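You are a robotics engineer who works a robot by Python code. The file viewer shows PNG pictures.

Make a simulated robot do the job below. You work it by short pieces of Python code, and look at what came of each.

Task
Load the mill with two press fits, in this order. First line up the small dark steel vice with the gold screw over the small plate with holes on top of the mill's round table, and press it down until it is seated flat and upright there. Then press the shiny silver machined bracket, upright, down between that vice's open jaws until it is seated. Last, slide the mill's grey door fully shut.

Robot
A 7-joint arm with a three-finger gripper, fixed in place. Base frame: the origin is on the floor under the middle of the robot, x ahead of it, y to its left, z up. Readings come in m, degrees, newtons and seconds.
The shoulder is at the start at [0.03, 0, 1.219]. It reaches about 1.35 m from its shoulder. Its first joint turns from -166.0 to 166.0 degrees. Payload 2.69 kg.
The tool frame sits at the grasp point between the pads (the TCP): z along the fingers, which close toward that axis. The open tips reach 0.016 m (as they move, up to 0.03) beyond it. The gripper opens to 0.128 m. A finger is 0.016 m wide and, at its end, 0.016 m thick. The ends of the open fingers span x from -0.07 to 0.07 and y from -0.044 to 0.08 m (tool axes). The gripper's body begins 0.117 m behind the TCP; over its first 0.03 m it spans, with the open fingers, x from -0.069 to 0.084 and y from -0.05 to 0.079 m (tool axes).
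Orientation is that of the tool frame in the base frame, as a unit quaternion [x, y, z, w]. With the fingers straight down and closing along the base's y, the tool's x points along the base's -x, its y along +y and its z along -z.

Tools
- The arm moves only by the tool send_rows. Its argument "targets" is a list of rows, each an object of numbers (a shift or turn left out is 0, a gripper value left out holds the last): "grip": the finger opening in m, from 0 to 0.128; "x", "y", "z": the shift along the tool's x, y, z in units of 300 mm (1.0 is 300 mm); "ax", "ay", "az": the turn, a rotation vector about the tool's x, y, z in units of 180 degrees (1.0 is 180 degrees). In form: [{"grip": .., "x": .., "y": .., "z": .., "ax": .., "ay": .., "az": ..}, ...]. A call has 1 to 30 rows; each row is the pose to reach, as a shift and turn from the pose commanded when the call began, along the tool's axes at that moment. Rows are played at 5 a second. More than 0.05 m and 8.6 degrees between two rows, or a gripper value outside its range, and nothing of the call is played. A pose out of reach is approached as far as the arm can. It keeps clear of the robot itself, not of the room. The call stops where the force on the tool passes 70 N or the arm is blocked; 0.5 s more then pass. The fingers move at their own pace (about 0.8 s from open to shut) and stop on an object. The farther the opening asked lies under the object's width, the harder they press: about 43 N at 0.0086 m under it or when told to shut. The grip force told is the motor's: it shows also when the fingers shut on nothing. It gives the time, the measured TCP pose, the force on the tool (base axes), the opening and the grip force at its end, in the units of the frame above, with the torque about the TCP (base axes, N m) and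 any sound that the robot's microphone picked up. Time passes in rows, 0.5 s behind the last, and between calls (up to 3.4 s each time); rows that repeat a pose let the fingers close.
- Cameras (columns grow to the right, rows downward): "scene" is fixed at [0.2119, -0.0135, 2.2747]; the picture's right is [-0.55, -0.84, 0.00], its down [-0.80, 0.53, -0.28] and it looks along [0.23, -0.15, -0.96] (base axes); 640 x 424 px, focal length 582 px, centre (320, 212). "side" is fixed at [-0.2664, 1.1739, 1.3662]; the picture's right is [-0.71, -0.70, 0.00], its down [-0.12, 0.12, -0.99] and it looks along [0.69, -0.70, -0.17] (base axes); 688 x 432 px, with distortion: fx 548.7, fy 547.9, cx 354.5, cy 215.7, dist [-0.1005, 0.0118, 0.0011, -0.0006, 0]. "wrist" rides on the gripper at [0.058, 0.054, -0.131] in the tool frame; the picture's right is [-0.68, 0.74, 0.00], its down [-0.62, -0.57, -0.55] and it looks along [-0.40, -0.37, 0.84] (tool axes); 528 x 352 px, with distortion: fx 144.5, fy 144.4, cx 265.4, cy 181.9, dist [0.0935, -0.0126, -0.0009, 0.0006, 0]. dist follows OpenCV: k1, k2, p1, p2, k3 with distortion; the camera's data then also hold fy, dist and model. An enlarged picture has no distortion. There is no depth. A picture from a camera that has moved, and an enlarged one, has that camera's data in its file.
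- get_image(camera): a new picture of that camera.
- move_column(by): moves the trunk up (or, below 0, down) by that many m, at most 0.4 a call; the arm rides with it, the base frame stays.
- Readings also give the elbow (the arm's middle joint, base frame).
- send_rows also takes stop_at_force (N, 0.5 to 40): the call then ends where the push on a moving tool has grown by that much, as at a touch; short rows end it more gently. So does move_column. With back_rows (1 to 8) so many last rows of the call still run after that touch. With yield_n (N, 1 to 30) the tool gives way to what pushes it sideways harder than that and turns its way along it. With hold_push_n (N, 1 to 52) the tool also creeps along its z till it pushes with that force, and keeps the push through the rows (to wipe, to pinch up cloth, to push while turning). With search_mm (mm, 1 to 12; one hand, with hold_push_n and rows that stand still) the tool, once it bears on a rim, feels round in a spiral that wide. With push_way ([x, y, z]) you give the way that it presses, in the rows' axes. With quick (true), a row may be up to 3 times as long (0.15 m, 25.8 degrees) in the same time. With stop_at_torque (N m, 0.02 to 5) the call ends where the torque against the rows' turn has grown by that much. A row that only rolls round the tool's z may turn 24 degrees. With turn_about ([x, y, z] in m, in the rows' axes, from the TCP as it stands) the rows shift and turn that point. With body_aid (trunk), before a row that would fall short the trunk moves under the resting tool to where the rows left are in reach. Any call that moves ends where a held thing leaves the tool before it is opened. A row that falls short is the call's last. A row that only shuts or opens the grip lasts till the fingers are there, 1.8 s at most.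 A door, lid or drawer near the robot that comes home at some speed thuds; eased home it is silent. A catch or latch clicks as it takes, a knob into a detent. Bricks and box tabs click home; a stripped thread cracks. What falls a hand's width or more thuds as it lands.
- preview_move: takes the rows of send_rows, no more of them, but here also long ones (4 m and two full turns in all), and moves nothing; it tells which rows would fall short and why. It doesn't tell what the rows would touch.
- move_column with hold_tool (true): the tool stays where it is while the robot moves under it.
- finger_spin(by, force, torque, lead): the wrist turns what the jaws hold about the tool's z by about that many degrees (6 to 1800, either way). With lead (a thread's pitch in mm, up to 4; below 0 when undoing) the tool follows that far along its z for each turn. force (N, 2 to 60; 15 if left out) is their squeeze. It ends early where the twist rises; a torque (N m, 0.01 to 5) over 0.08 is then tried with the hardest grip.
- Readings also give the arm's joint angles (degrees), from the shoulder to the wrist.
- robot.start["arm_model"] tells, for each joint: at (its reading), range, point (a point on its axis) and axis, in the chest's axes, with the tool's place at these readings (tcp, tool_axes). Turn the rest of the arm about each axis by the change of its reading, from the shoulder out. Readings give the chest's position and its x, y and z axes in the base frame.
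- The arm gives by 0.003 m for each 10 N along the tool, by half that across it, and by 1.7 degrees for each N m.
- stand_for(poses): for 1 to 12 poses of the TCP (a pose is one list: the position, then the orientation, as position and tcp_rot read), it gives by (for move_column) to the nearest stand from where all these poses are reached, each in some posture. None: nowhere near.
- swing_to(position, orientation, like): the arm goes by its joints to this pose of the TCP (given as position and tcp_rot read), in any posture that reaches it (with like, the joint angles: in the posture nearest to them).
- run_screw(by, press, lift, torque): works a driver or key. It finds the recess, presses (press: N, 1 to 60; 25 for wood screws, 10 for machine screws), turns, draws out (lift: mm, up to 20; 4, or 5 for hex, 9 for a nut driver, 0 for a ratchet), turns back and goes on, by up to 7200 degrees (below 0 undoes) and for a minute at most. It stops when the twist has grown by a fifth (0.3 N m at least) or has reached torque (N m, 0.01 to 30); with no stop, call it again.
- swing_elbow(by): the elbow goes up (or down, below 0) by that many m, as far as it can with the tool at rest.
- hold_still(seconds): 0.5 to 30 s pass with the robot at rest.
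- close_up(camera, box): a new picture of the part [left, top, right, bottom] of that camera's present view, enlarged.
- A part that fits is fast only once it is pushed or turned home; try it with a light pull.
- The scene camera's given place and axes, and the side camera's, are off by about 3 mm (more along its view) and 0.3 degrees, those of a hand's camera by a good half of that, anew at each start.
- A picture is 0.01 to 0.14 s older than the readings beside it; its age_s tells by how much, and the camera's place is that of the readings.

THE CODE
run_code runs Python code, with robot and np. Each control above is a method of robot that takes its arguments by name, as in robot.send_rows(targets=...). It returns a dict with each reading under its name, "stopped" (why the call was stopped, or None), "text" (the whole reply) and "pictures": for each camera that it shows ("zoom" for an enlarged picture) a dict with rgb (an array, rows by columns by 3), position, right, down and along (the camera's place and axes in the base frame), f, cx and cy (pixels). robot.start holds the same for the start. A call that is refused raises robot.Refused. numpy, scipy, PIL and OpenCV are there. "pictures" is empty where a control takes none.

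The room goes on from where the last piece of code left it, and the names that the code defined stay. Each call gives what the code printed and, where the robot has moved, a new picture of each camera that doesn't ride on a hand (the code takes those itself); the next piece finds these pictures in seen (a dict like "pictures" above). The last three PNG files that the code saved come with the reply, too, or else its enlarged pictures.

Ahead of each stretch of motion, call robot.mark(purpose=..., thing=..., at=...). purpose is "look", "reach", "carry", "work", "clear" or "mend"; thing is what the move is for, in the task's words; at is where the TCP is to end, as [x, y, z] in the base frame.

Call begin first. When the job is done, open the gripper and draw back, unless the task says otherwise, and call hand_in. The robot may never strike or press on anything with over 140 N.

Request:
begin()

```text
The code runs in /workdir/runs/start0.
clock: 0.0
position: [0.347, -0.3354, 1.3398]
tcp_rot: [0.0, 1.0, 0.0, 0.0]
wrist_force: [0.0, 0.6, -0.1]
torque: [0.01, 0.05, -0.02]
finger_gap: 0.128
gripper_force: 0.1
joint angles: [46.5, -14.0, 12.7, 112.7, 0.0, 68.6, -46.5]
elbow: [0.0098, 0.0183, 1.7644]
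trunk travel left (down, up): [-0.166, 0.184]
chest position: [-0.0008, -0.0001, 1.2176]
chest axes: [[1.0, -0.0001, 0.0], [0.0001, 1.0, 0.0], [0.0, 0.0, 1.0]]
at 0 s; pictures: scene, side
```

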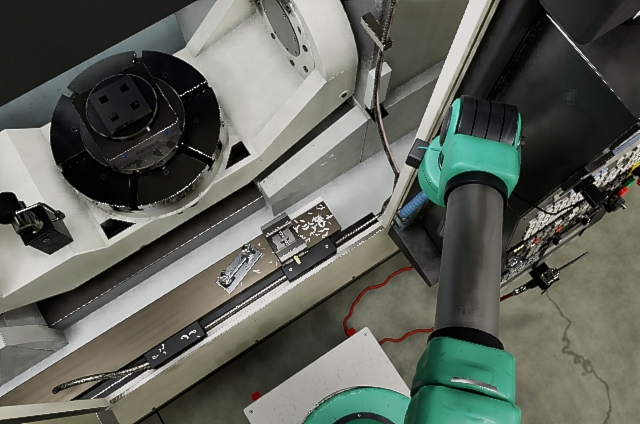

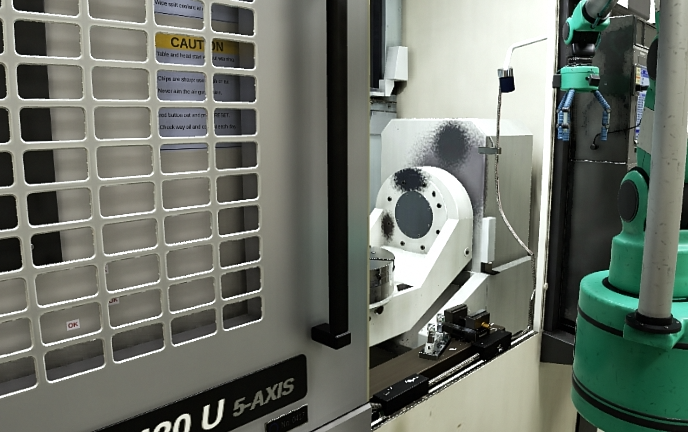

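```python
from PIL import Image
print(robot.start.keys())
print(robot.start['arm_model'])
for k,v in robot.start['pictures'].items():
    print(k,{a:b for a,b in v.items() if a!='rgb'})
def cu(cam,box,name):
    r=robot.close_up(camera=cam,box=box)
    p=r['pictures']['zoom']
    Image.fromarray(p['rgb']).save(name+'.png')
    print(name,p['rgb'].shape,{a:b for a,b in p.items() if a!='rgb'})
    return p
z1=cu('scene',[205,195,345,300],'z1')
z2=cu('scene',[60,55,200,185],'z2')
z3=cu('side',[405,285,525,375],'z3')
```

```text
dict_keys(['stopped', 'text', 'clock', 'position', 'tcp_rot', 'wrist_force', 'torque', 'finger_gap', 'gripper_force', 'joint angles', 'elbow', 'trunk travel left (down, up)', 'chest position', 'chest axes', 'pictures', 'arm_model'])
{'at': [46.55, -14.01, 12.65, 112.72, -0.01, 68.64, -46.53], 'range': [[-164.0, 164.0], [-84.0, 118.0], [-26.0, 95.0], [2.0, 147.0], [-164.0, 164.0], [-115.0, 115.0], [-172.0, 172.0]], 'point': [[0.03, 0.0, -0.1777], [0.03, 0.0, 0.0003], [-0.0159, 0.0485, 0.2677], [0.0105, 0.0206, 0.5443], [0.126, -0.1014, 0.5269], [0.3476, -0.3353, 0.4009], [0.3476, -0.3353, 0.3309]], 'axis': [[0.0, 0.0, -1.0], [0.726, 0.6877, 0.0], [0.726, 0.6877, 0.0], [0.726, 0.6877, 0.0], [0.6405, -0.6761, -0.3642], [0.7259, 0.6878, -0.0001], [-0.0001, 0.0, -1.0]], 'slides': [False, False, False, False, False, False, False], 'tcp': [0.3476, -0.3353, 0.1209], 'tool_axes': [[-1.0, 0.0003, 0.0001], [0.0003, 1.0, 0.0], [-0.0001, 0.0, -1.0]]}
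scene {'position': array([ 0.2119, -0.0135,  2.2747]), 'right': array([-0.5486, -0.8361,  0.    ]), 'down': array([-0.8034,  0.5272, -0.2768]), 'along': array([ 0.2314, -0.1519, -0.9609]), 'f': 582.5, 'cx': 320.0, 'cy': 212.0, 'age_s': 0.033}
wrist {'position': array([ 0.2885, -0.2819,  1.4679]), 'right': array([ 6.776e-01,  7.355e-01, -6.000e-04]), 'down': array([ 0.6149, -0.5661,  0.5491]), 'along': array([ 0.4035, -0.3724, -0.8358]), 'f': 144.5, 'cx': 265.4, 'cy': 181.9, 'fy': 144.4, 'dist': array([ 0.0935, -0.0126, -0.0009,  0.0006,  0.    ]), 'model': 'radial', 'age_s': 0.032}
side {'position': array([-0.2664,  1.1739,  1.3662]), 'right': array([-0.7135, -0.7006,  0.    ]), 'down': array([-0.1162,  0.1183, -0.9862]), 'along': array([ 0.6909, -0.7036, -0.1658]), 'f': 548.7, 'cx': 354.5, 'cy': 215.7, 'fy': 547.9, 'dist': array([-0.1005,  0.0118,  0.0011, -0.0006,  0.    ]), 'model': 'radial', 'age_s': 0.052}
z1 (424, 640, 3) {'position': array([ 0.2119, -0.0135,  2.2747]), 'right': array([-0.5486, -0.8361,  0.    ]), 'down': array([-0.8034,  0.5272, -0.2768]), 'along': array([ 0.2314, -0.1519, -0.9609]), 'f': 2352.1, 'cx': 501.7, 'cy': 68.6, 'age_s': 0.033}
z2 (424, 640, 3) {'position': array([ 0.2119, -0.0135,  2.2747]), 'right': array([-0.5486, -0.8361,  0.    ]), 'down': array([-0.8034,  0.5272, -0.2768]), 'along': array([ 0.2314, -0.1519, -0.9609]), 'f': 1899.7, 'cx': 939.7, 'cy': 512.1, 'age_s': 0.033}
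z3 (433, 688, 3) {'position': array([-0.2664,  1.1739,  1.3662]), 'right': array([-0.7135, -0.7006,  0.    ]), 'down': array([-0.1162,  0.1183, -0.9862]), 'along': array([ 0.6909, -0.7036, -0.1658]), 'f': 2559.5, 'cx': -179.5, 'cy': -324.4, 'age_s': 0.052}
at 0 s; pictures: z1.png, z2.png, z3.png
```

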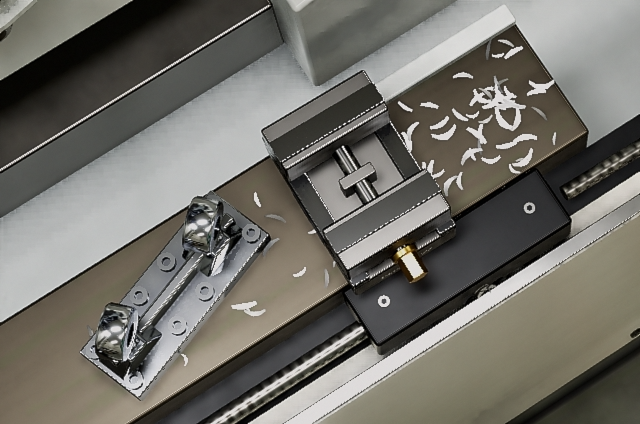

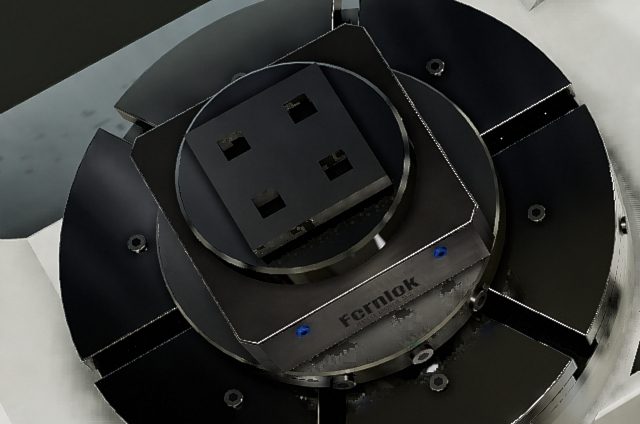

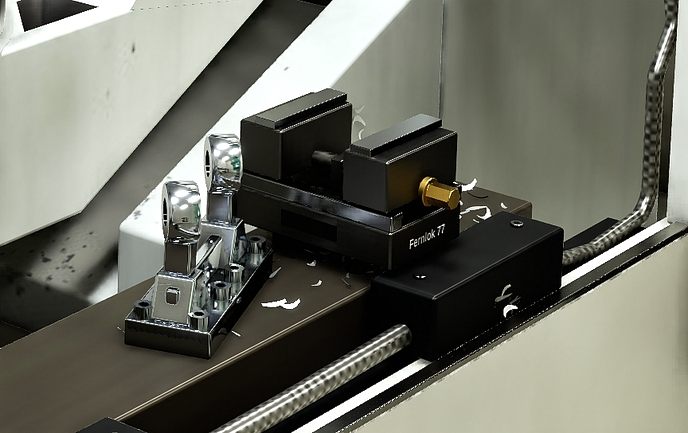

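```python
v1=cu('scene',[250,203,330,273],'v1')
v2=cu('side',[435,295,500,345],'v2')
w0=robot.get_image(camera='wrist')['pictures']['wrist']
Image.fromarray(w0['rgb']).resize((1056,704),Image.LANCZOS).save('w0.png')
```

```text
v1 (424, 640, 3) {'position': array([ 0.2119, -0.0135,  2.2747]), 'right': array([-0.5486, -0.8361,  0.    ]), 'down': array([-0.8034,  0.5272, -0.2768]), 'along': array([ 0.2314, -0.1519, -0.9609]), 'f': 3528.1, 'cx': 501.7, 'cy': 54.5, 'age_s': 0.033}
v2 (433, 688, 3) {'position': array([-0.2664,  1.1739,  1.3662]), 'right': array([-0.7135, -0.7006,  0.    ]), 'down': array([-0.1162,  0.1183, -0.9862]), 'along': array([ 0.6909, -0.7036, -0.1658]), 'f': 4627.3, 'cx': -618.7, 'cy': -672.6, 'age_s': 0.052}
at 0 s; pictures: v1.png, v2.png, w0.png
```

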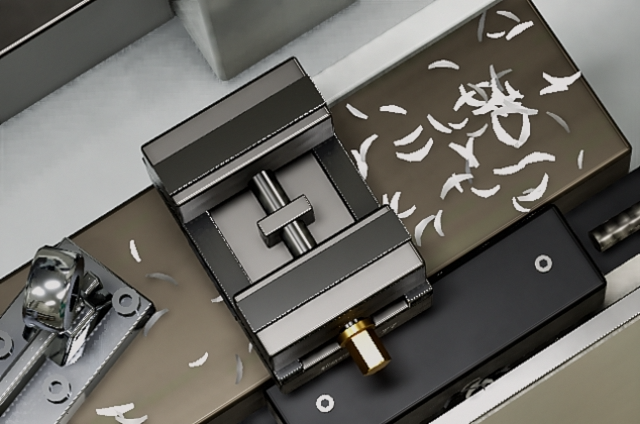

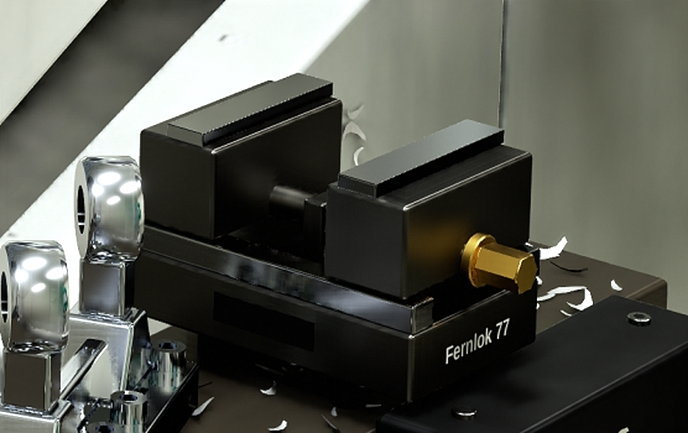

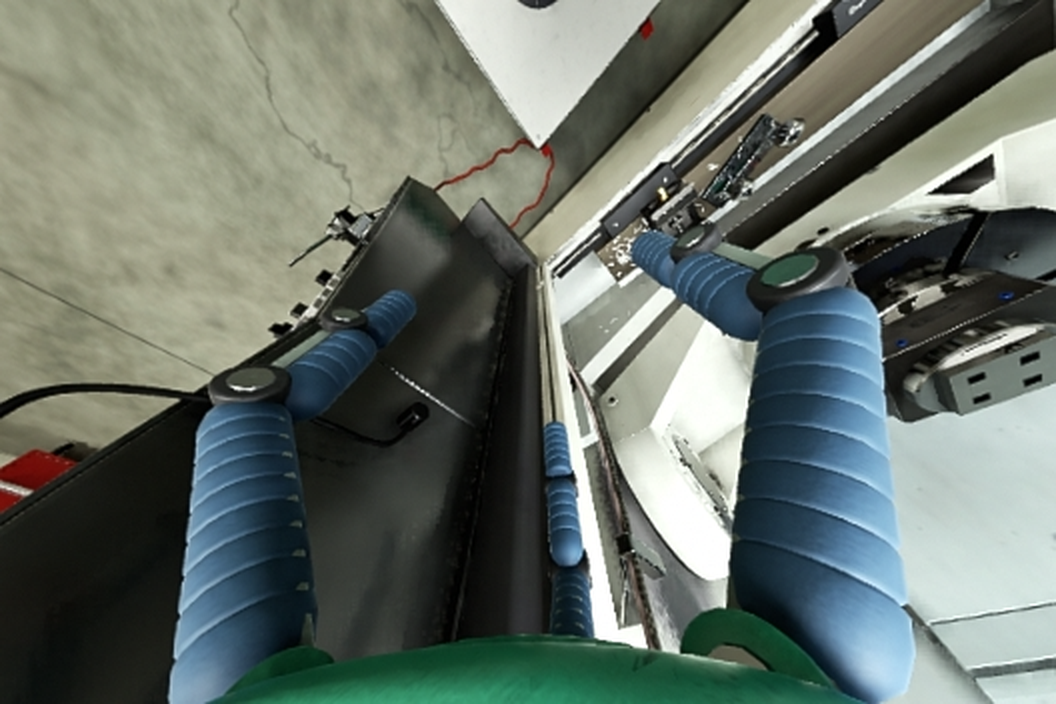

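```python
b1=cu('scene',[205,235,275,300],'b1')
b2=cu('side',[405,305,465,365],'b2')
t2=cu('side',[350,225,450,325],'t2')
```

```text
b1 (424, 640, 3) {'position': array([ 0.2119, -0.0135,  2.2747]), 'right': array([-0.5486, -0.8361,  0.    ]), 'down': array([-0.8034,  0.5272, -0.2768]), 'along': array([ 0.2314, -0.1519, -0.9609]), 'f': 3799.5, 'cx': 841.8, 'cy': -150.0, 'age_s': 0.033}
b2 (433, 688, 3) {'position': array([-0.2664,  1.1739,  1.3662]), 'right': array([-0.7135, -0.7006,  0.    ]), 'down': array([-0.1162,  0.1183, -0.9862]), 'along': array([ 0.6909, -0.7036, -0.1658]), 'f': 3864.9, 'cx': -228.3, 'cy': -631.9, 'age_s': 0.052}
t2 (433, 688, 3) {'position': array([-0.2664,  1.1739,  1.3662]), 'right': array([-0.7135, -0.7006,  0.    ]), 'down': array([-0.1162,  0.1183, -0.9862]), 'along': array([ 0.6909, -0.7036, -0.1658]), 'f': 2358.2, 'cx': 146.8, 'cy': -40.2, 'age_s': 0.052}
at 0 s; pictures: b1.png, b2.png, t2.png
```

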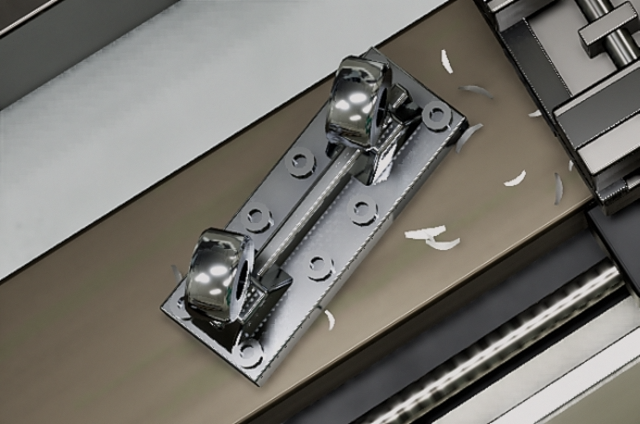

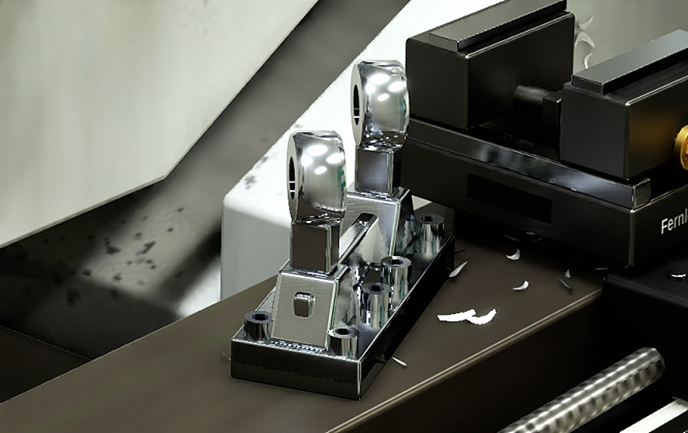

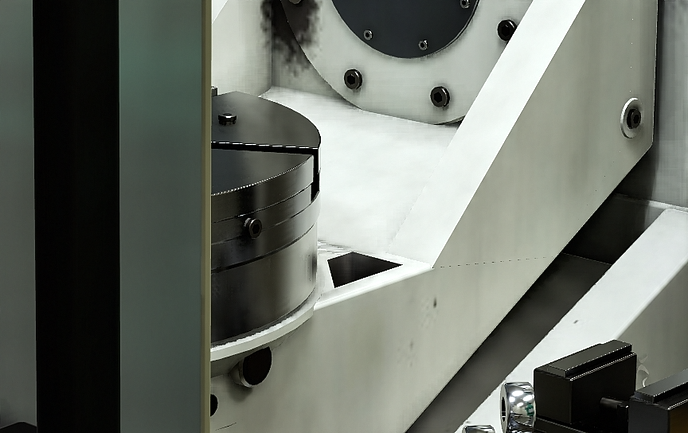

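```python
import cv2
from scipy.spatial.transform import Rotation as Rot
np.set_printoptions(precision=4,suppress=True)
def Rm(p):
    M=np.stack([p['right'],p['down'],p['along']],1)
    U,S,Vt=np.linalg.svd(M); return U@Vt
def ray(p,uv):
    fy=p.get('fy',p['f'])
    if 'dist' in p:
        K=np.array([[p['f'],0,p['cx']],[0,fy,p['cy']],[0,0,1]])
        xy=cv2.undistortPointsIter(np.array([[uv]],float),K,np.array(p['dist']),None,None,(3,100,1e-9))[0,0]
    else: xy=[(uv[0]-p['cx'])/p['f'],(uv[1]-p['cy'])/fy]
    d=Rm(p)@np.array([xy[0],xy[1],1.]); return np.array(p['position']),d/np.linalg.norm(d)
def proj(p,X):
    X=np.atleast_2d(X); c=(X-p['position'])@Rm(p)
    fy=p.get('fy',p['f'])
    K=np.array([[p['f'],0,p['cx']],[0,fy,p['cy']],[0,0,1]])
    return cv2.projectPoints(c,np.zeros(3),np.zeros(3),K,np.array(p.get('dist',np.zeros(5))))[0][:,0]
def tri(*obs):
    A=np.zeros((3,3));b=np.zeros(3);rs=[]
    for p,uv in obs:
        o,d=ray(p,uv);M=np.eye(3)-np.outer(d,d);A+=M;b+=M@o;rs.append((o,M))
    X=np.linalg.solve(A,b)
    return X,[round(float(np.linalg.norm(M@(X-o)))*1000,1) for o,M in rs]
def onz(p,uv,z):
    o,d=ray(p,uv);return o+d*(z-o[2])/d[2]
def onx(p,uv,x):
    o,d=ray(p,uv);return o+d*(x-o[0])/d[0]
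print('screw on box L',tri((v1,(324.5,403)),(v2,(463,412))))
print('screw on box R',tri((v1,(543,263)),(v2,(639,317))))
print('gold end',tri((v1,(376,367)),(v2,(526,274))))
print('near jaw outer L',tri((v1,(271,356)),(v2,(405,207))))
print('near jaw outer R',tri((v1,(423,263)),(v2,(531,153))))
print('near strip outer L',tri((v1,(252,333)),(v2,(376,183))))
print('near strip outer R',tri((v1,(409,238)),(v2,(504,130))))
print('near strip in L',tri((v1,(237,305)),(v2,(339,174))))
print('near strip in R',tri((v1,(392,210)),(v2,(467,120))))
print('far strip in L',tri((v1,(170,194)),(v2,(203,133))))
print('far strip in R',tri((v1,(325,104)),(v2,(333,83))))
print('far strip out L',tri((v1,(154,166)),(v2,(168,123))))
print('far strip out R',tri((v1,(308,77)),(v2,(299,73))))
print('far jaw out L',tri((v1,(142,147)),(v2,(141,131))))
print('br corner near-left',tri((b1,(256,383)),(b2,(360,362))))
print('br corner far-left',tri((b1,(161,307)),(b2,(232,340))))
print('br corner near-right',tri((b1,(466,118)),(b2,(454,234))))
print('boss',tri((b1,(248,351)),(b2,(343,331))),tri((b1,(437,115)),(b2,(430,218))),tri((b1,(362,209)),(b2,(396,261))),tri((b1,(318,264)),(b2,(376,288))))
print('ring1',tri((b1,(216,272)),(b2,(317,133))),'ring2',tri((b1,(355,97)),(b2,(380,62))))
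wp=cu('wrist',[440,150,528,225],'wp')
p1=cu('scene',[85,70,155,140],'p1')
```

```text
screw on box L (array([ 0.4874, -0.1015,  0.7633]), [0.9, 0.9])
screw on box R (array([ 0.4872, -0.2148,  0.7641]), [1.0, 1.0])
gold end (array([ 0.4805, -0.1255,  0.8062]), [0.7, 0.7])
near jaw outer L (array([ 0.504 , -0.0893,  0.8326]), [1.3, 1.3])
near jaw outer R (array([ 0.5022, -0.1637,  0.8326]), [0.9, 0.9])
near strip outer L (array([ 0.5149, -0.0878,  0.8385]), [0.8, 0.8])
near strip outer R (array([ 0.5132, -0.1641,  0.8379]), [0.8, 0.8])
near strip in L (array([ 0.529 , -0.0887,  0.8377]), [1.3, 1.3])
near strip in R (array([ 0.5275, -0.1646,  0.8378]), [1.1, 1.1])
far strip in L (array([ 0.5843, -0.0905,  0.8377]), [1.0, 1.0])
far strip in R (array([ 0.5817, -0.1658,  0.8377]), [1.1, 1.1])
far strip out L (array([ 0.5986, -0.0911,  0.8375]), [1.3, 1.3])
far strip out R (array([ 0.5957, -0.1661,  0.8379]), [1.2, 1.2])
far jaw out L (array([ 0.6099, -0.0916,  0.8318]), [1.3, 1.3])
br corner near-left (array([0.5189, 0.0637, 0.7692]), [0.9, 0.9])
br corner far-left (array([0.5657, 0.0799, 0.7685]), [0.8, 0.8])
br corner near-right (array([ 0.5644, -0.0622,  0.7693]), [0.9, 0.9])
boss (array([0.5299, 0.0595, 0.7766]), [0.9, 0.9]) (array([ 0.5698, -0.0529,  0.7772]), [0.8, 0.8]) (array([ 0.5538, -0.0077,  0.7771]), [1.0, 1.0]) (array([0.5445, 0.0184, 0.7767]), [0.9, 0.9])
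ring1 (array([0.5486, 0.0514, 0.8461]), [1.9, 1.9]) ring2 (array([ 0.5774, -0.028 ,  0.8463]), [1.6, 1.6])
wp (354, 528, 3) {'position': array([ 0.2885, -0.2819,  1.4679]), 'right': array([ 0.6776,  0.7355, -0.0006]), 'down': array([ 0.6149, -0.5661,  0.5491]), 'along': array([ 0.4035, -0.3724, -0.8358]), 'f': 749.8, 'cx': -736.3, 'cy': 149.7, 'age_s': 0.032}
p1 (424, 640, 3) {'position': array([ 0.2119, -0.0135,  2.2747]), 'right': array([-0.5486, -0.8361,  0.    ]), 'down': array([-0.8034,  0.5272, -0.2768]), 'along': array([ 0.2314, -0.1519, -0.9609]), 'f': 3528.1, 'cx': 1531.4, 'cy': 860.1, 'age_s': 0.033}
at 0 s; pictures: wp.png, p1.png
```

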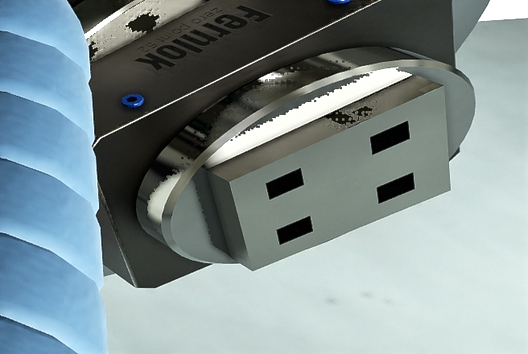

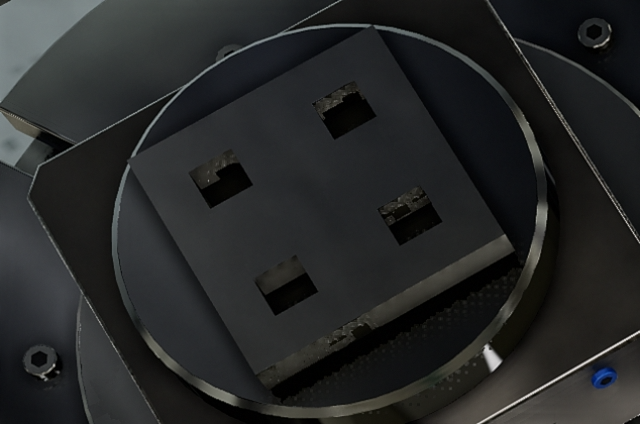

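```python
def show(p,name,box=None,s=2,gamma=0.6,pts=None):
    im=(255*(p['rgb']/255.)**gamma).astype(np.uint8)
    if box is None: box=[0,0,im.shape[1],im.shape[0]]
    im=im[box[1]:box[3],box[0]:box[2]]
    im=cv2.resize(im,None,fx=s,fy=s,interpolation=cv2.INTER_CUBIC)
    if pts is not None:
        for poly in pts:
            uv=(proj(p,np.array(poly))-box[:2]+0.5)*s-0.5
            if len(uv)==1: cv2.circle(im,tuple(np.round(uv[0]).astype(int)),3,(255,0,0),1)
            else: cv2.polylines(im,[np.round(uv*16).astype(np.int32)],True,(255,0,0),1,cv2.LINE_AA,4)
    Image.fromarray(im).save(name+'.png')
for a,b in [((229,181),(505,234)),((444,86),(256,375)),((451,190),(130,160)),((253,270),(373,27)),((284.5,183.5),(409.5,215)),((390.5,137.5),(286,285)),((395.5,188),(220.5,178.5)),((295,230),(343.5,109.5)),((133,101),(603,377))]:
    print(tri((wp,a),(p1,b)))
d1=cu('side',[270,260,430,420],'d1')
d2=cu('scene',[0,300,190,424],'d2')
d3=cu('side',[230,0,680,290],'d3')
```

```text
(array([ 0.9133, -0.0169,  1.0769]), [0.6, 0.6])
(array([0.9134, 0.0867, 1.0778]), [1.2, 1.2])
(array([1.0161, 0.0859, 1.0785]), [0.6, 0.6])
(array([ 1.0164, -0.0167,  1.0772]), [0.8, 0.8])
(array([0.9398, 0.0091, 1.0769]), [0.7, 0.7])
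(array([0.9392, 0.0609, 1.0777]), [0.7, 0.7])
(array([0.9917, 0.061 , 1.0773]), [0.9, 0.9])
(array([0.9918, 0.0091, 1.0772]), [0.7, 0.7])
(array([ 0.8695, -0.0196,  1.0263]), [0.8, 0.8])
d1 (433, 688, 3) {'position': array([-0.2664,  1.1739,  1.3662]), 'right': array([-0.7135, -0.7006,  0.    ]), 'down': array([-0.1162,  0.1183, -0.9862]), 'along': array([ 0.6909, -0.7036, -0.1658]), 'f': 1455.1, 'cx': 355.9, 'cy': -117.9, 'age_s': 0.052}
d2 (424, 640, 3) {'position': array([ 0.2119, -0.0135,  2.2747]), 'right': array([-0.5486, -0.8361,  0.    ]), 'down': array([-0.8034,  0.5272, -0.2768]), 'along': array([ 0.2314, -0.1519, -0.9609]), 'f': 1962.0, 'cx': 1077.9, 'cy': -290.1, 'age_s': 0.033}
d3 (433, 688, 3) {'position': array([-0.2664,  1.1739,  1.3662]), 'right': array([-0.7135, -0.7006,  0.    ]), 'down': array([-0.1162,  0.1183, -0.9862]), 'along': array([ 0.6909, -0.7036, -0.1658]), 'f': 776.3, 'cx': 190.1, 'cy': 323.9, 'age_s': 0.052}
at 0 s; pictures: d1.png, d2.png, d3.png
```

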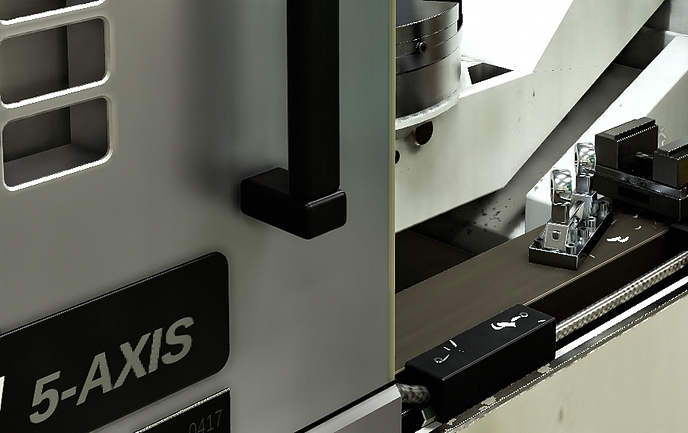

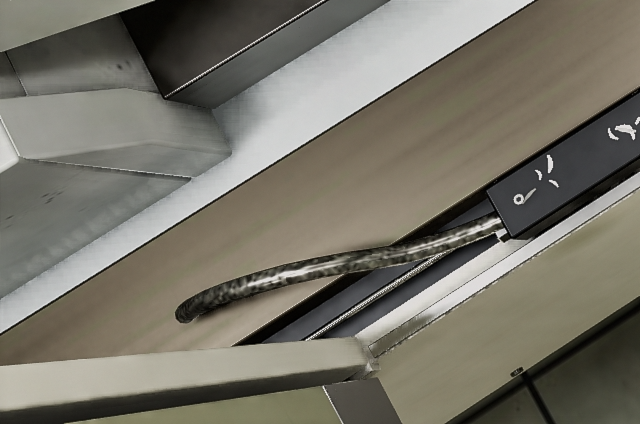

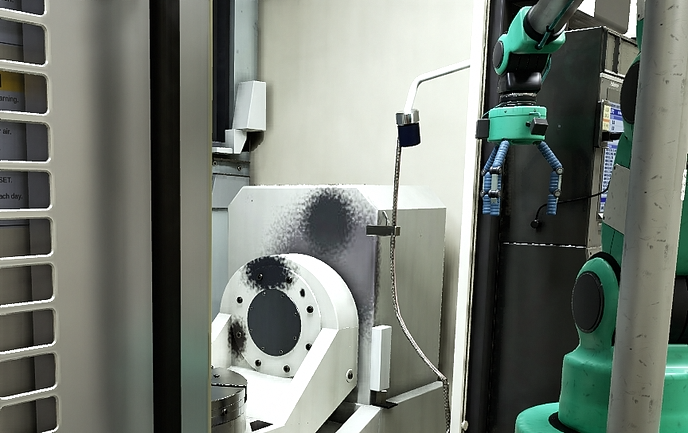

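```python
g1=cu('side',[535,55,635,150],'g1')
T0=np.array(robot.start['position']);R0=Rot.from_quat(robot.start['tcp_rot']).as_matrix()
pts=[[T0]]+[[T0+R0@np.array([0.072*np.cos(a),0.072*np.sin(a),0.016])] for a in np.radians([90,210,330])]
show(g1,'g1',box=[150,0,550,433],s=2,pts=pts)
f1=cu('scene',[340,0,520,290],'f1')
f2=cu('side',[470,250,600,380],'f2')
```

```text
g1 (433, 688, 3) {'position': array([-0.2664,  1.1739,  1.3662]), 'right': array([-0.7135, -0.7006,  0.    ]), 'down': array([-0.1162,  0.1183, -0.9862]), 'along': array([ 0.6909, -0.7036, -0.1658]), 'f': 2362.3, 'cx': -677.6, 'cy': 720.6, 'age_s': 0.052}
f1 (424, 640, 3) {'position': array([ 0.2119, -0.0135,  2.2747]), 'right': array([-0.5486, -0.8361,  0.    ]), 'down': array([-0.8034,  0.5272, -0.2768]), 'along': array([ 0.2314, -0.1519, -0.9609]), 'f': 851.6, 'cx': 172.1, 'cy': 310.0, 'age_s': 0.033}
f2 (433, 688, 3) {'position': array([-0.2664,  1.1739,  1.3662]), 'right': array([-0.7135, -0.7006,  0.    ]), 'down': array([-0.1162,  0.1183, -0.9862]), 'along': array([ 0.6909, -0.7036, -0.1658]), 'f': 1762.0, 'cx': -249.0, 'cy': -111.0, 'age_s': 0.052}
at 0 s; pictures: g1.png, f1.png, f2.png
```

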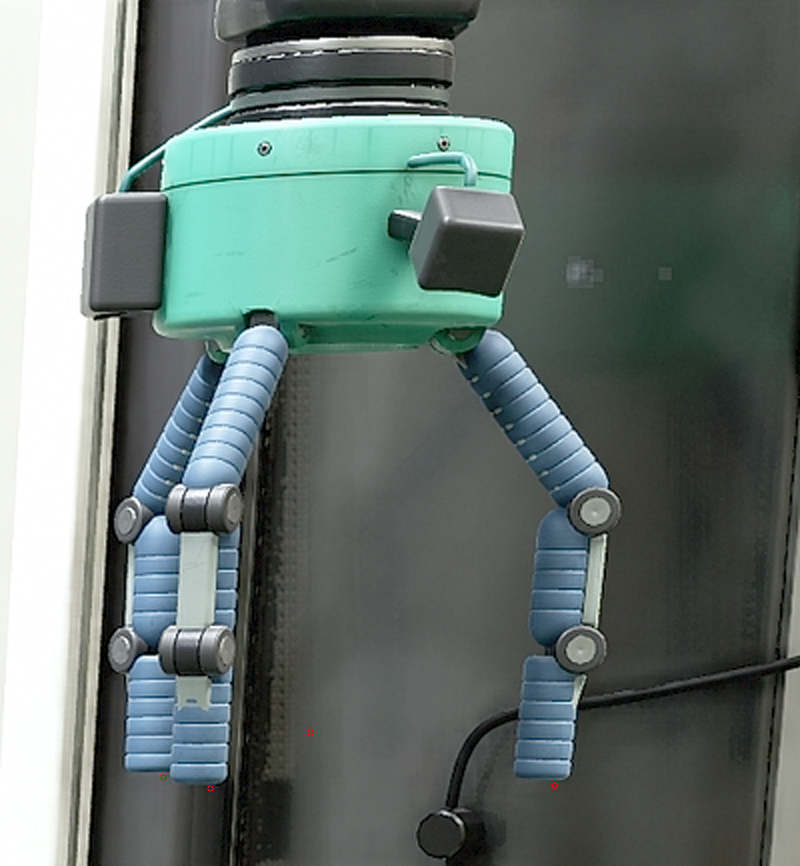

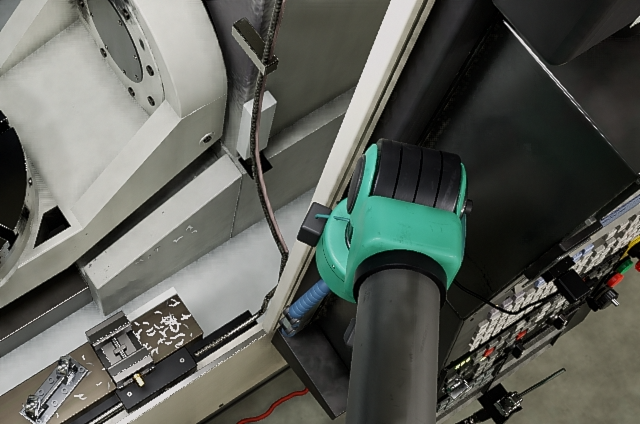

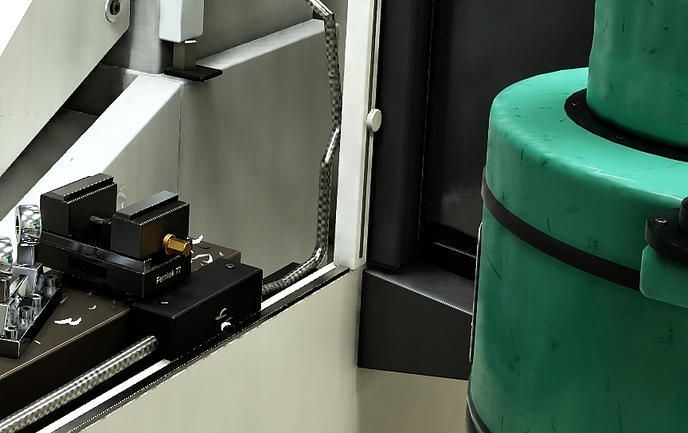

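```python
print('frame foot',tri((f1,(271,331)),(f2,(354,268))), tri((f1,(258,318)),(f2,(334,262))))
print('sill corner',tri((v1,(632,146)),(v2,(667,281))))
def ony(p,uv,y):
    o,d=ray(p,uv);return o+d*(y-o[1])/d[1]
for n,uv in [('jaw top',(405,207)),('jaw bot',(404,297)),('rail top',(412,305)),('base top',(411,337)),('base bot',(410,402)),('nearjaw in top',(329,184))]:
    print(n,ony(v2,uv,-0.0878))
for n,uv in [('farjaw in top',(214,150)),('farjaw in bot',(214,238))]:
    print(n,ony(v2,uv,-0.090))
S0=robot.start['pictures']['scene'];D0=robot.start['pictures']['side']
for uv in [(195,0),(0,105)]:
    print([onx(S0,uv,x) for x in (0.40,0.44,0.48)])
print('hose bracket',tri((f1,(270,63)),(d3,(396,231))))
print('door edge foot',onz(d2,(355,338),0.745),onz(d2,(372,358),0.745))
wv=cu('wrist',[295,45,415,145],'wv')
show(w0,'w0',s=2,gamma=1,pts=[[[0.9655,0.035,z]] for z in np.arange(1.08,1.6,0.05)])
show(v2,'v2',s=2,gamma=0.5,box=[100,50,600,433])
```

```text
frame foot (array([ 0.4508, -0.3914,  0.722 ]), [1.8, 1.8]) (array([ 0.4781, -0.3882,  0.7229]), [5.7, 5.7])
sill corner (array([ 0.5119, -0.2789,  0.7528]), [0.9, 0.9])
jaw top [ 0.5047 -0.0878  0.8331]
jaw bot [ 0.5037 -0.0878  0.8026]
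rail top [ 0.5006 -0.0878  0.8007]
base top [ 0.5005 -0.0878  0.7897]
base bot [ 0.5    -0.0878  0.7674]
nearjaw in top [ 0.5337 -0.0878  0.8336]
farjaw in top [ 0.5805 -0.09    0.8331]
farjaw in bot [ 0.5794 -0.09    0.8022]
[array([ 0.4   , -0.0617,  2.0225]), array([ 0.44  , -0.0719,  1.9689]), array([ 0.48  , -0.0822,  1.9152])]
[array([0.4   , 0.0447, 2.0231]), array([0.44  , 0.0571, 1.9696]), array([0.48  , 0.0695, 1.9161])]
hose bracket (array([ 0.6673, -0.466 ,  1.2792]), [1.8, 1.8])
door edge foot [0.4689 0.4601 0.745 ] [0.4494 0.4561 0.745 ]
wv (354, 528, 3) {'position': array([ 0.2885, -0.2819,  1.4679]), 'right': array([ 0.6776,  0.7355, -0.0006]), 'down': array([ 0.6149, -0.5661,  0.5491]), 'along': array([ 0.4035, -0.3724, -0.8358]), 'f': 545.1, 'cx': -49.0, 'cy': 482.5, 'age_s': 0.032}
at 0 s; pictures: wv.png, w0.png, v2.png
```

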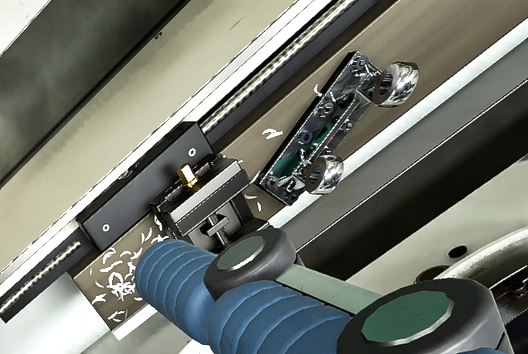

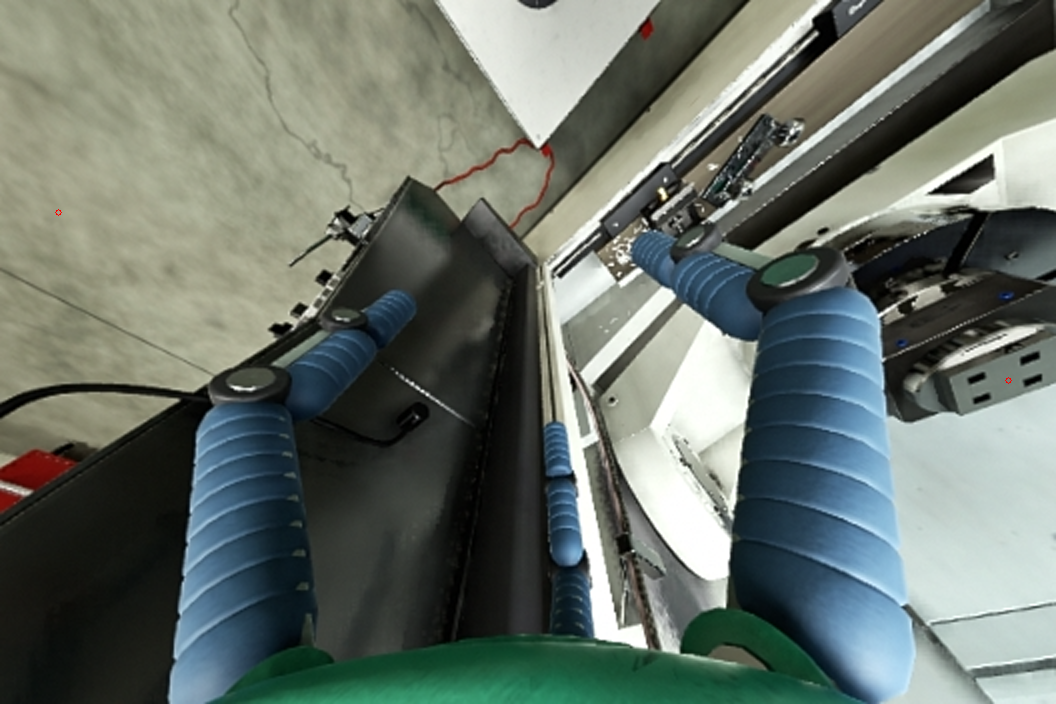

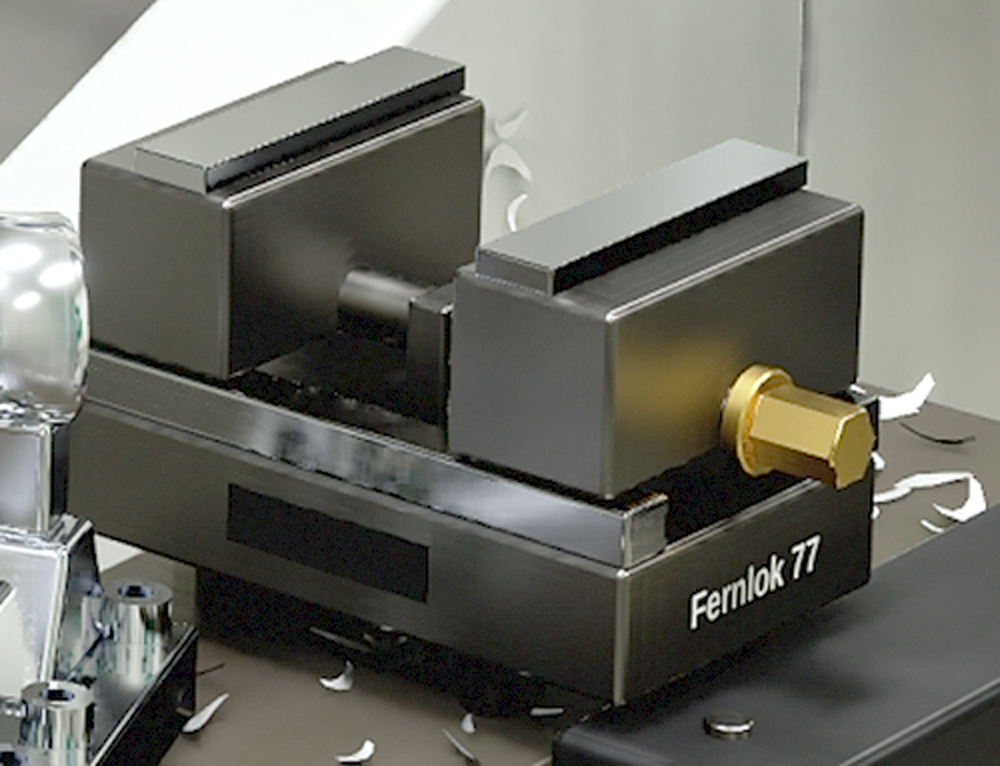

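```python
h1=cu('side',[350,0,470,150],'h1')
show(h1,'h1',s=2,gamma=0.7,box=[150,0,550,433])
h2=cu('side',[300,0,400,120],'h2')
show(h2,'h2',s=1.5,gamma=0.5)
```

```text
h1 (433, 688, 3) {'position': array([-0.2664,  1.1739,  1.3662]), 'right': array([-0.7135, -0.7006,  0.    ]), 'down': array([-0.1162,  0.1183, -0.9862]), 'along': array([ 0.6909, -0.7036, -0.1658]), 'f': 1533.7, 'cx': 185.0, 'cy': 617.3, 'age_s': 0.052}
h2 (433, 688, 3) {'position': array([-0.2664,  1.1739,  1.3662]), 'right': array([-0.7135, -0.7006,  0.    ]), 'down': array([-0.1162,  0.1183, -0.9862]), 'along': array([ 0.6909, -0.7036, -0.1658]), 'f': 1920.1, 'cx': 359.7, 'cy': 769.8, 'age_s': 0.052}
at 0 s; pictures: h1.png, h2.png
```

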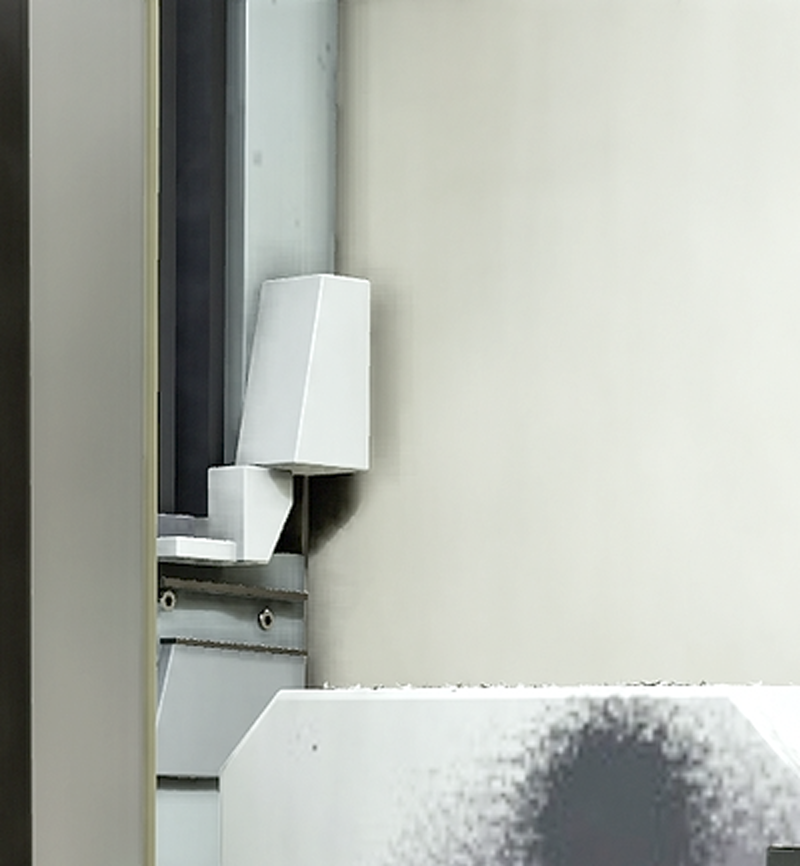

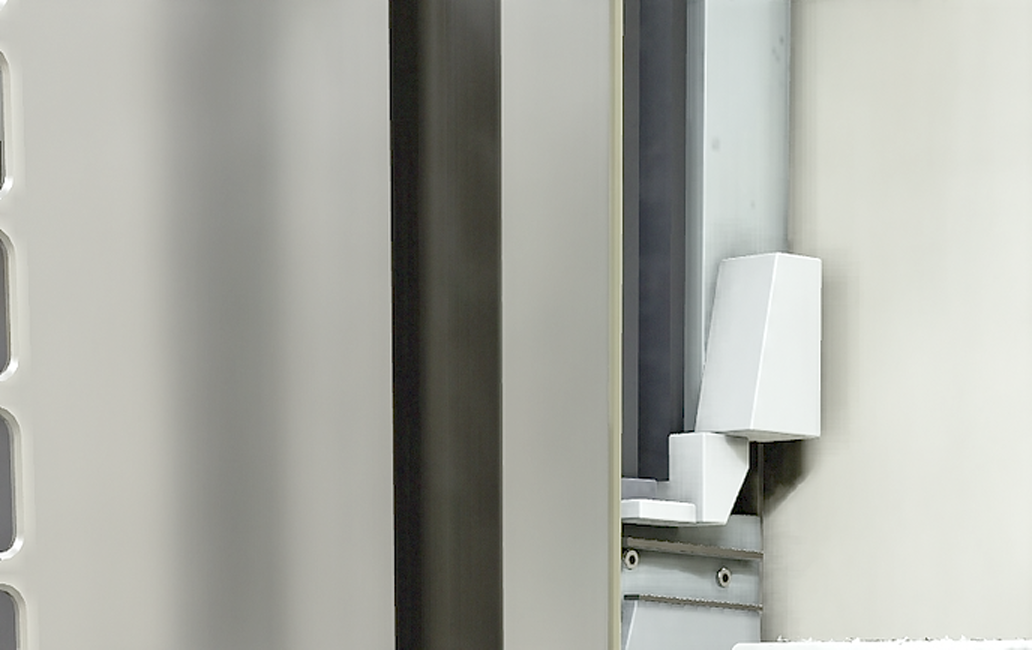

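```python
from scipy.spatial.transform import Slerp
RD=Rot.from_quat([0,1,0,0])
def Rz(deg): return Rot.from_euler('z',deg,degrees=True)
def down(yaw): return Rz(yaw)*RD
cmd={'p':np.array(robot.start['position']),'R':Rot.from_quat(robot.start['tcp_rot'])}
def mkrows(poses,p0=None,R0=None):
    p0=cmd['p'] if p0 is None else p0; R0=cmd['R'] if R0 is None else R0
    rows=[]
    for q in poses:
        d=R0.inv().apply(np.array(q[0])-p0)/0.3; a=(R0.inv()*q[1]).as_rotvec()/np.pi
        r=dict(x=float(d[0]),y=float(d[1]),z=float(d[2]),ax=float(a[0]),ay=float(a[1]),az=float(a[2]))
        if len(q)>2 and q[2] is not None: r['grip']=float(q[2])
        rows.append(r)
    return rows
def bez(P,n=400):
    from scipy.special import comb
    P=np.array(P,float);k=len(P)-1;t=np.linspace(0,1,n)[:,None]
    return sum(comb(k,i)*t**i*(1-t)**(k-i)*P[i] for i in range(k+1))
def path(C,R1=None,n=None,step=0.04,grip=None,g0=None,rot_span=(0,1),R0=None):
    R0=cmd['R'] if R0 is None else R0; R1=R0 if R1 is None else R1
    s=np.r_[0,np.cumsum(np.linalg.norm(np.diff(C,axis=0),axis=1))];L=s[-1]
    ang=np.degrees((R0.inv()*R1).magnitude())
    if n is None: n=max(2,int(np.ceil(1.5*L/step)),int(np.ceil(1.5*ang/7.5/(rot_span[1]-rot_span[0]))))
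    sl=Slerp([0,1],Rot.concatenate([R0,R1]));out=[]
    sm=lambda t:3*t*t-2*t**3
    for i in range(1,n+1):
        t=i/n;u=sm(t)
        p=np.array([np.interp(u*L,s,C[:,k]) for k in range(3)])
        v=sm(np.clip((t-rot_span[0])/(rot_span[1]-rot_span[0]),0,1))
        g=None if grip is None else (grip if g0 is None else g0+(grip-g0)*v)
        out.append((p,sl(min(1,v)),g))
    return out
log=[]
def rep(r):
    print({k:r[k] for k in r if k not in('text','pictures','chest axes')})
def go(poses,**kw):
    r=robot.send_rows(targets=mkrows(poses),**kw)
    if r['stopped'] or 'hold_push_n' in kw or 'yield_n' in kw:
        cmd['p']=np.array(r['position']);cmd['R']=Rot.from_quat(r['tcp_rot'])
    else:
        cmd['p']=np.array(poses[-1][0]);cmd['R']=poses[-1][1]
    log.append(r);print(r['text']);print('cmd',cmd['p'],'tilt/yaw',(Rot.from_quat(r['tcp_rot'])*RD.inv()).as_rotvec(degrees=True))
    return r
vy=-1.7;vc=np.array([0.5556,-0.1273,0])
pre=vc+Rz(vy).apply([0,-0.0155,0.89])
P=path(bez([cmd['p'],cmd['p']+[0.04,0.13,-0.05],pre+[0,0,0.2],pre]),down(vy),step=0.047)
print(len(P));print(robot.preview_move(targets=mkrows(P))['text'])
print(robot.preview_move(targets=mkrows([(pre,down(vy)),(pre-[0,0,0.1],down(vy)),([0.6,-0.05,1.15],down(0)),([0.9655,0.02,1.2],down(0)),([0.9655,0.02,1.1],down(0))]))['text'])
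```

```text
18
every row is in reach
every row is in reach
at 0 s; pictures: scene, side
```

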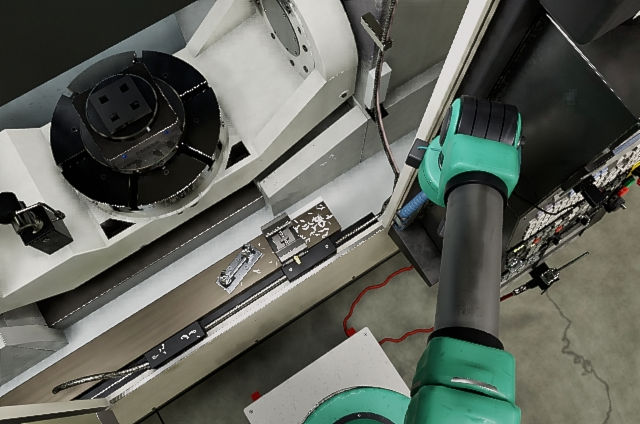

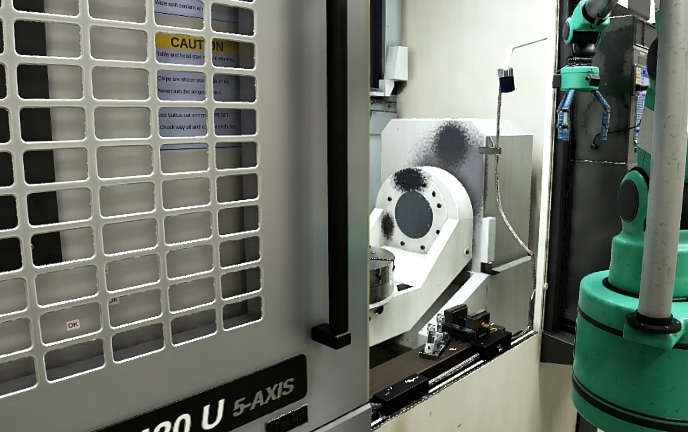

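```python
robot.mark(purpose='reach',thing='small dark steel vice',at=[float(pre[0]),float(pre[1]),0.796])
r=go(P)
print(r['pictures'].keys())
w1=robot.get_image(camera='wrist')['pictures']['wrist']
show(w1,'w1',gamma=0.8)
w1z=cu('wrist',[190,90,340,200],'w1z');show(w1z,'w1z',gamma=0.6)
s1=cu('side',[410,255,530,365],'s1');show(s1,'s1',gamma=0.6,s=1.5)
```

```text
clock: 4.0
position: [0.5568, -0.1432, 0.889]
tcp_rot: [0.014, 1.0, -0.001, -0.002]
wrist_force: [-0.4, -0.8, -0.8]
torque: [-0.03, 0.0, -0.03]
finger_gap: 0.128
gripper_force: 0.1
joint angles: [15.1, 15.0, 35.9, 107.1, -0.2, 22.3, -13.4]
elbow: [0.334, -0.0812, 1.6238]
joints allow a turn about the tool's z of: [180.0, -150.0]
trunk travel left (down, up): [-0.166, 0.184]
chest position: [-0.0006, -0.0002, 1.2176]
chest axes: [[1.0, -0.0002, -0.0002], [0.0002, 1.0, 0.0001], [0.0002, -0.0001, 1.0]]
cmd [ 0.5551 -0.1428  0.89  ] tilt/yaw [-0.1146  0.2292 -1.6042]
dict_keys([])
w1z (354, 528, 3) {'position': array([ 0.4998, -0.0883,  1.0189]), 'right': array([ 0.697 ,  0.7171, -0.0028]), 'down': array([ 0.6017, -0.5827,  0.5463]), 'along': array([ 0.39  , -0.3824, -0.8376]), 'f': 478.4, 'cx': 265.4, 'cy': 294.1, 'age_s': 0.025}
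s1 (433, 688, 3) {'position': array([-0.2664,  1.1739,  1.3662]), 'right': array([-0.7135, -0.7006,  0.    ]), 'down': array([-0.1162,  0.1183, -0.9862]), 'along': array([ 0.6909, -0.7036, -0.1658]), 'f': 2107.6, 'cx': -106.2, 'cy': -151.4, 'age_s': 0.045}
at 4 s; pictures: scene, side, w1.png, w1z.png, s1.png
```

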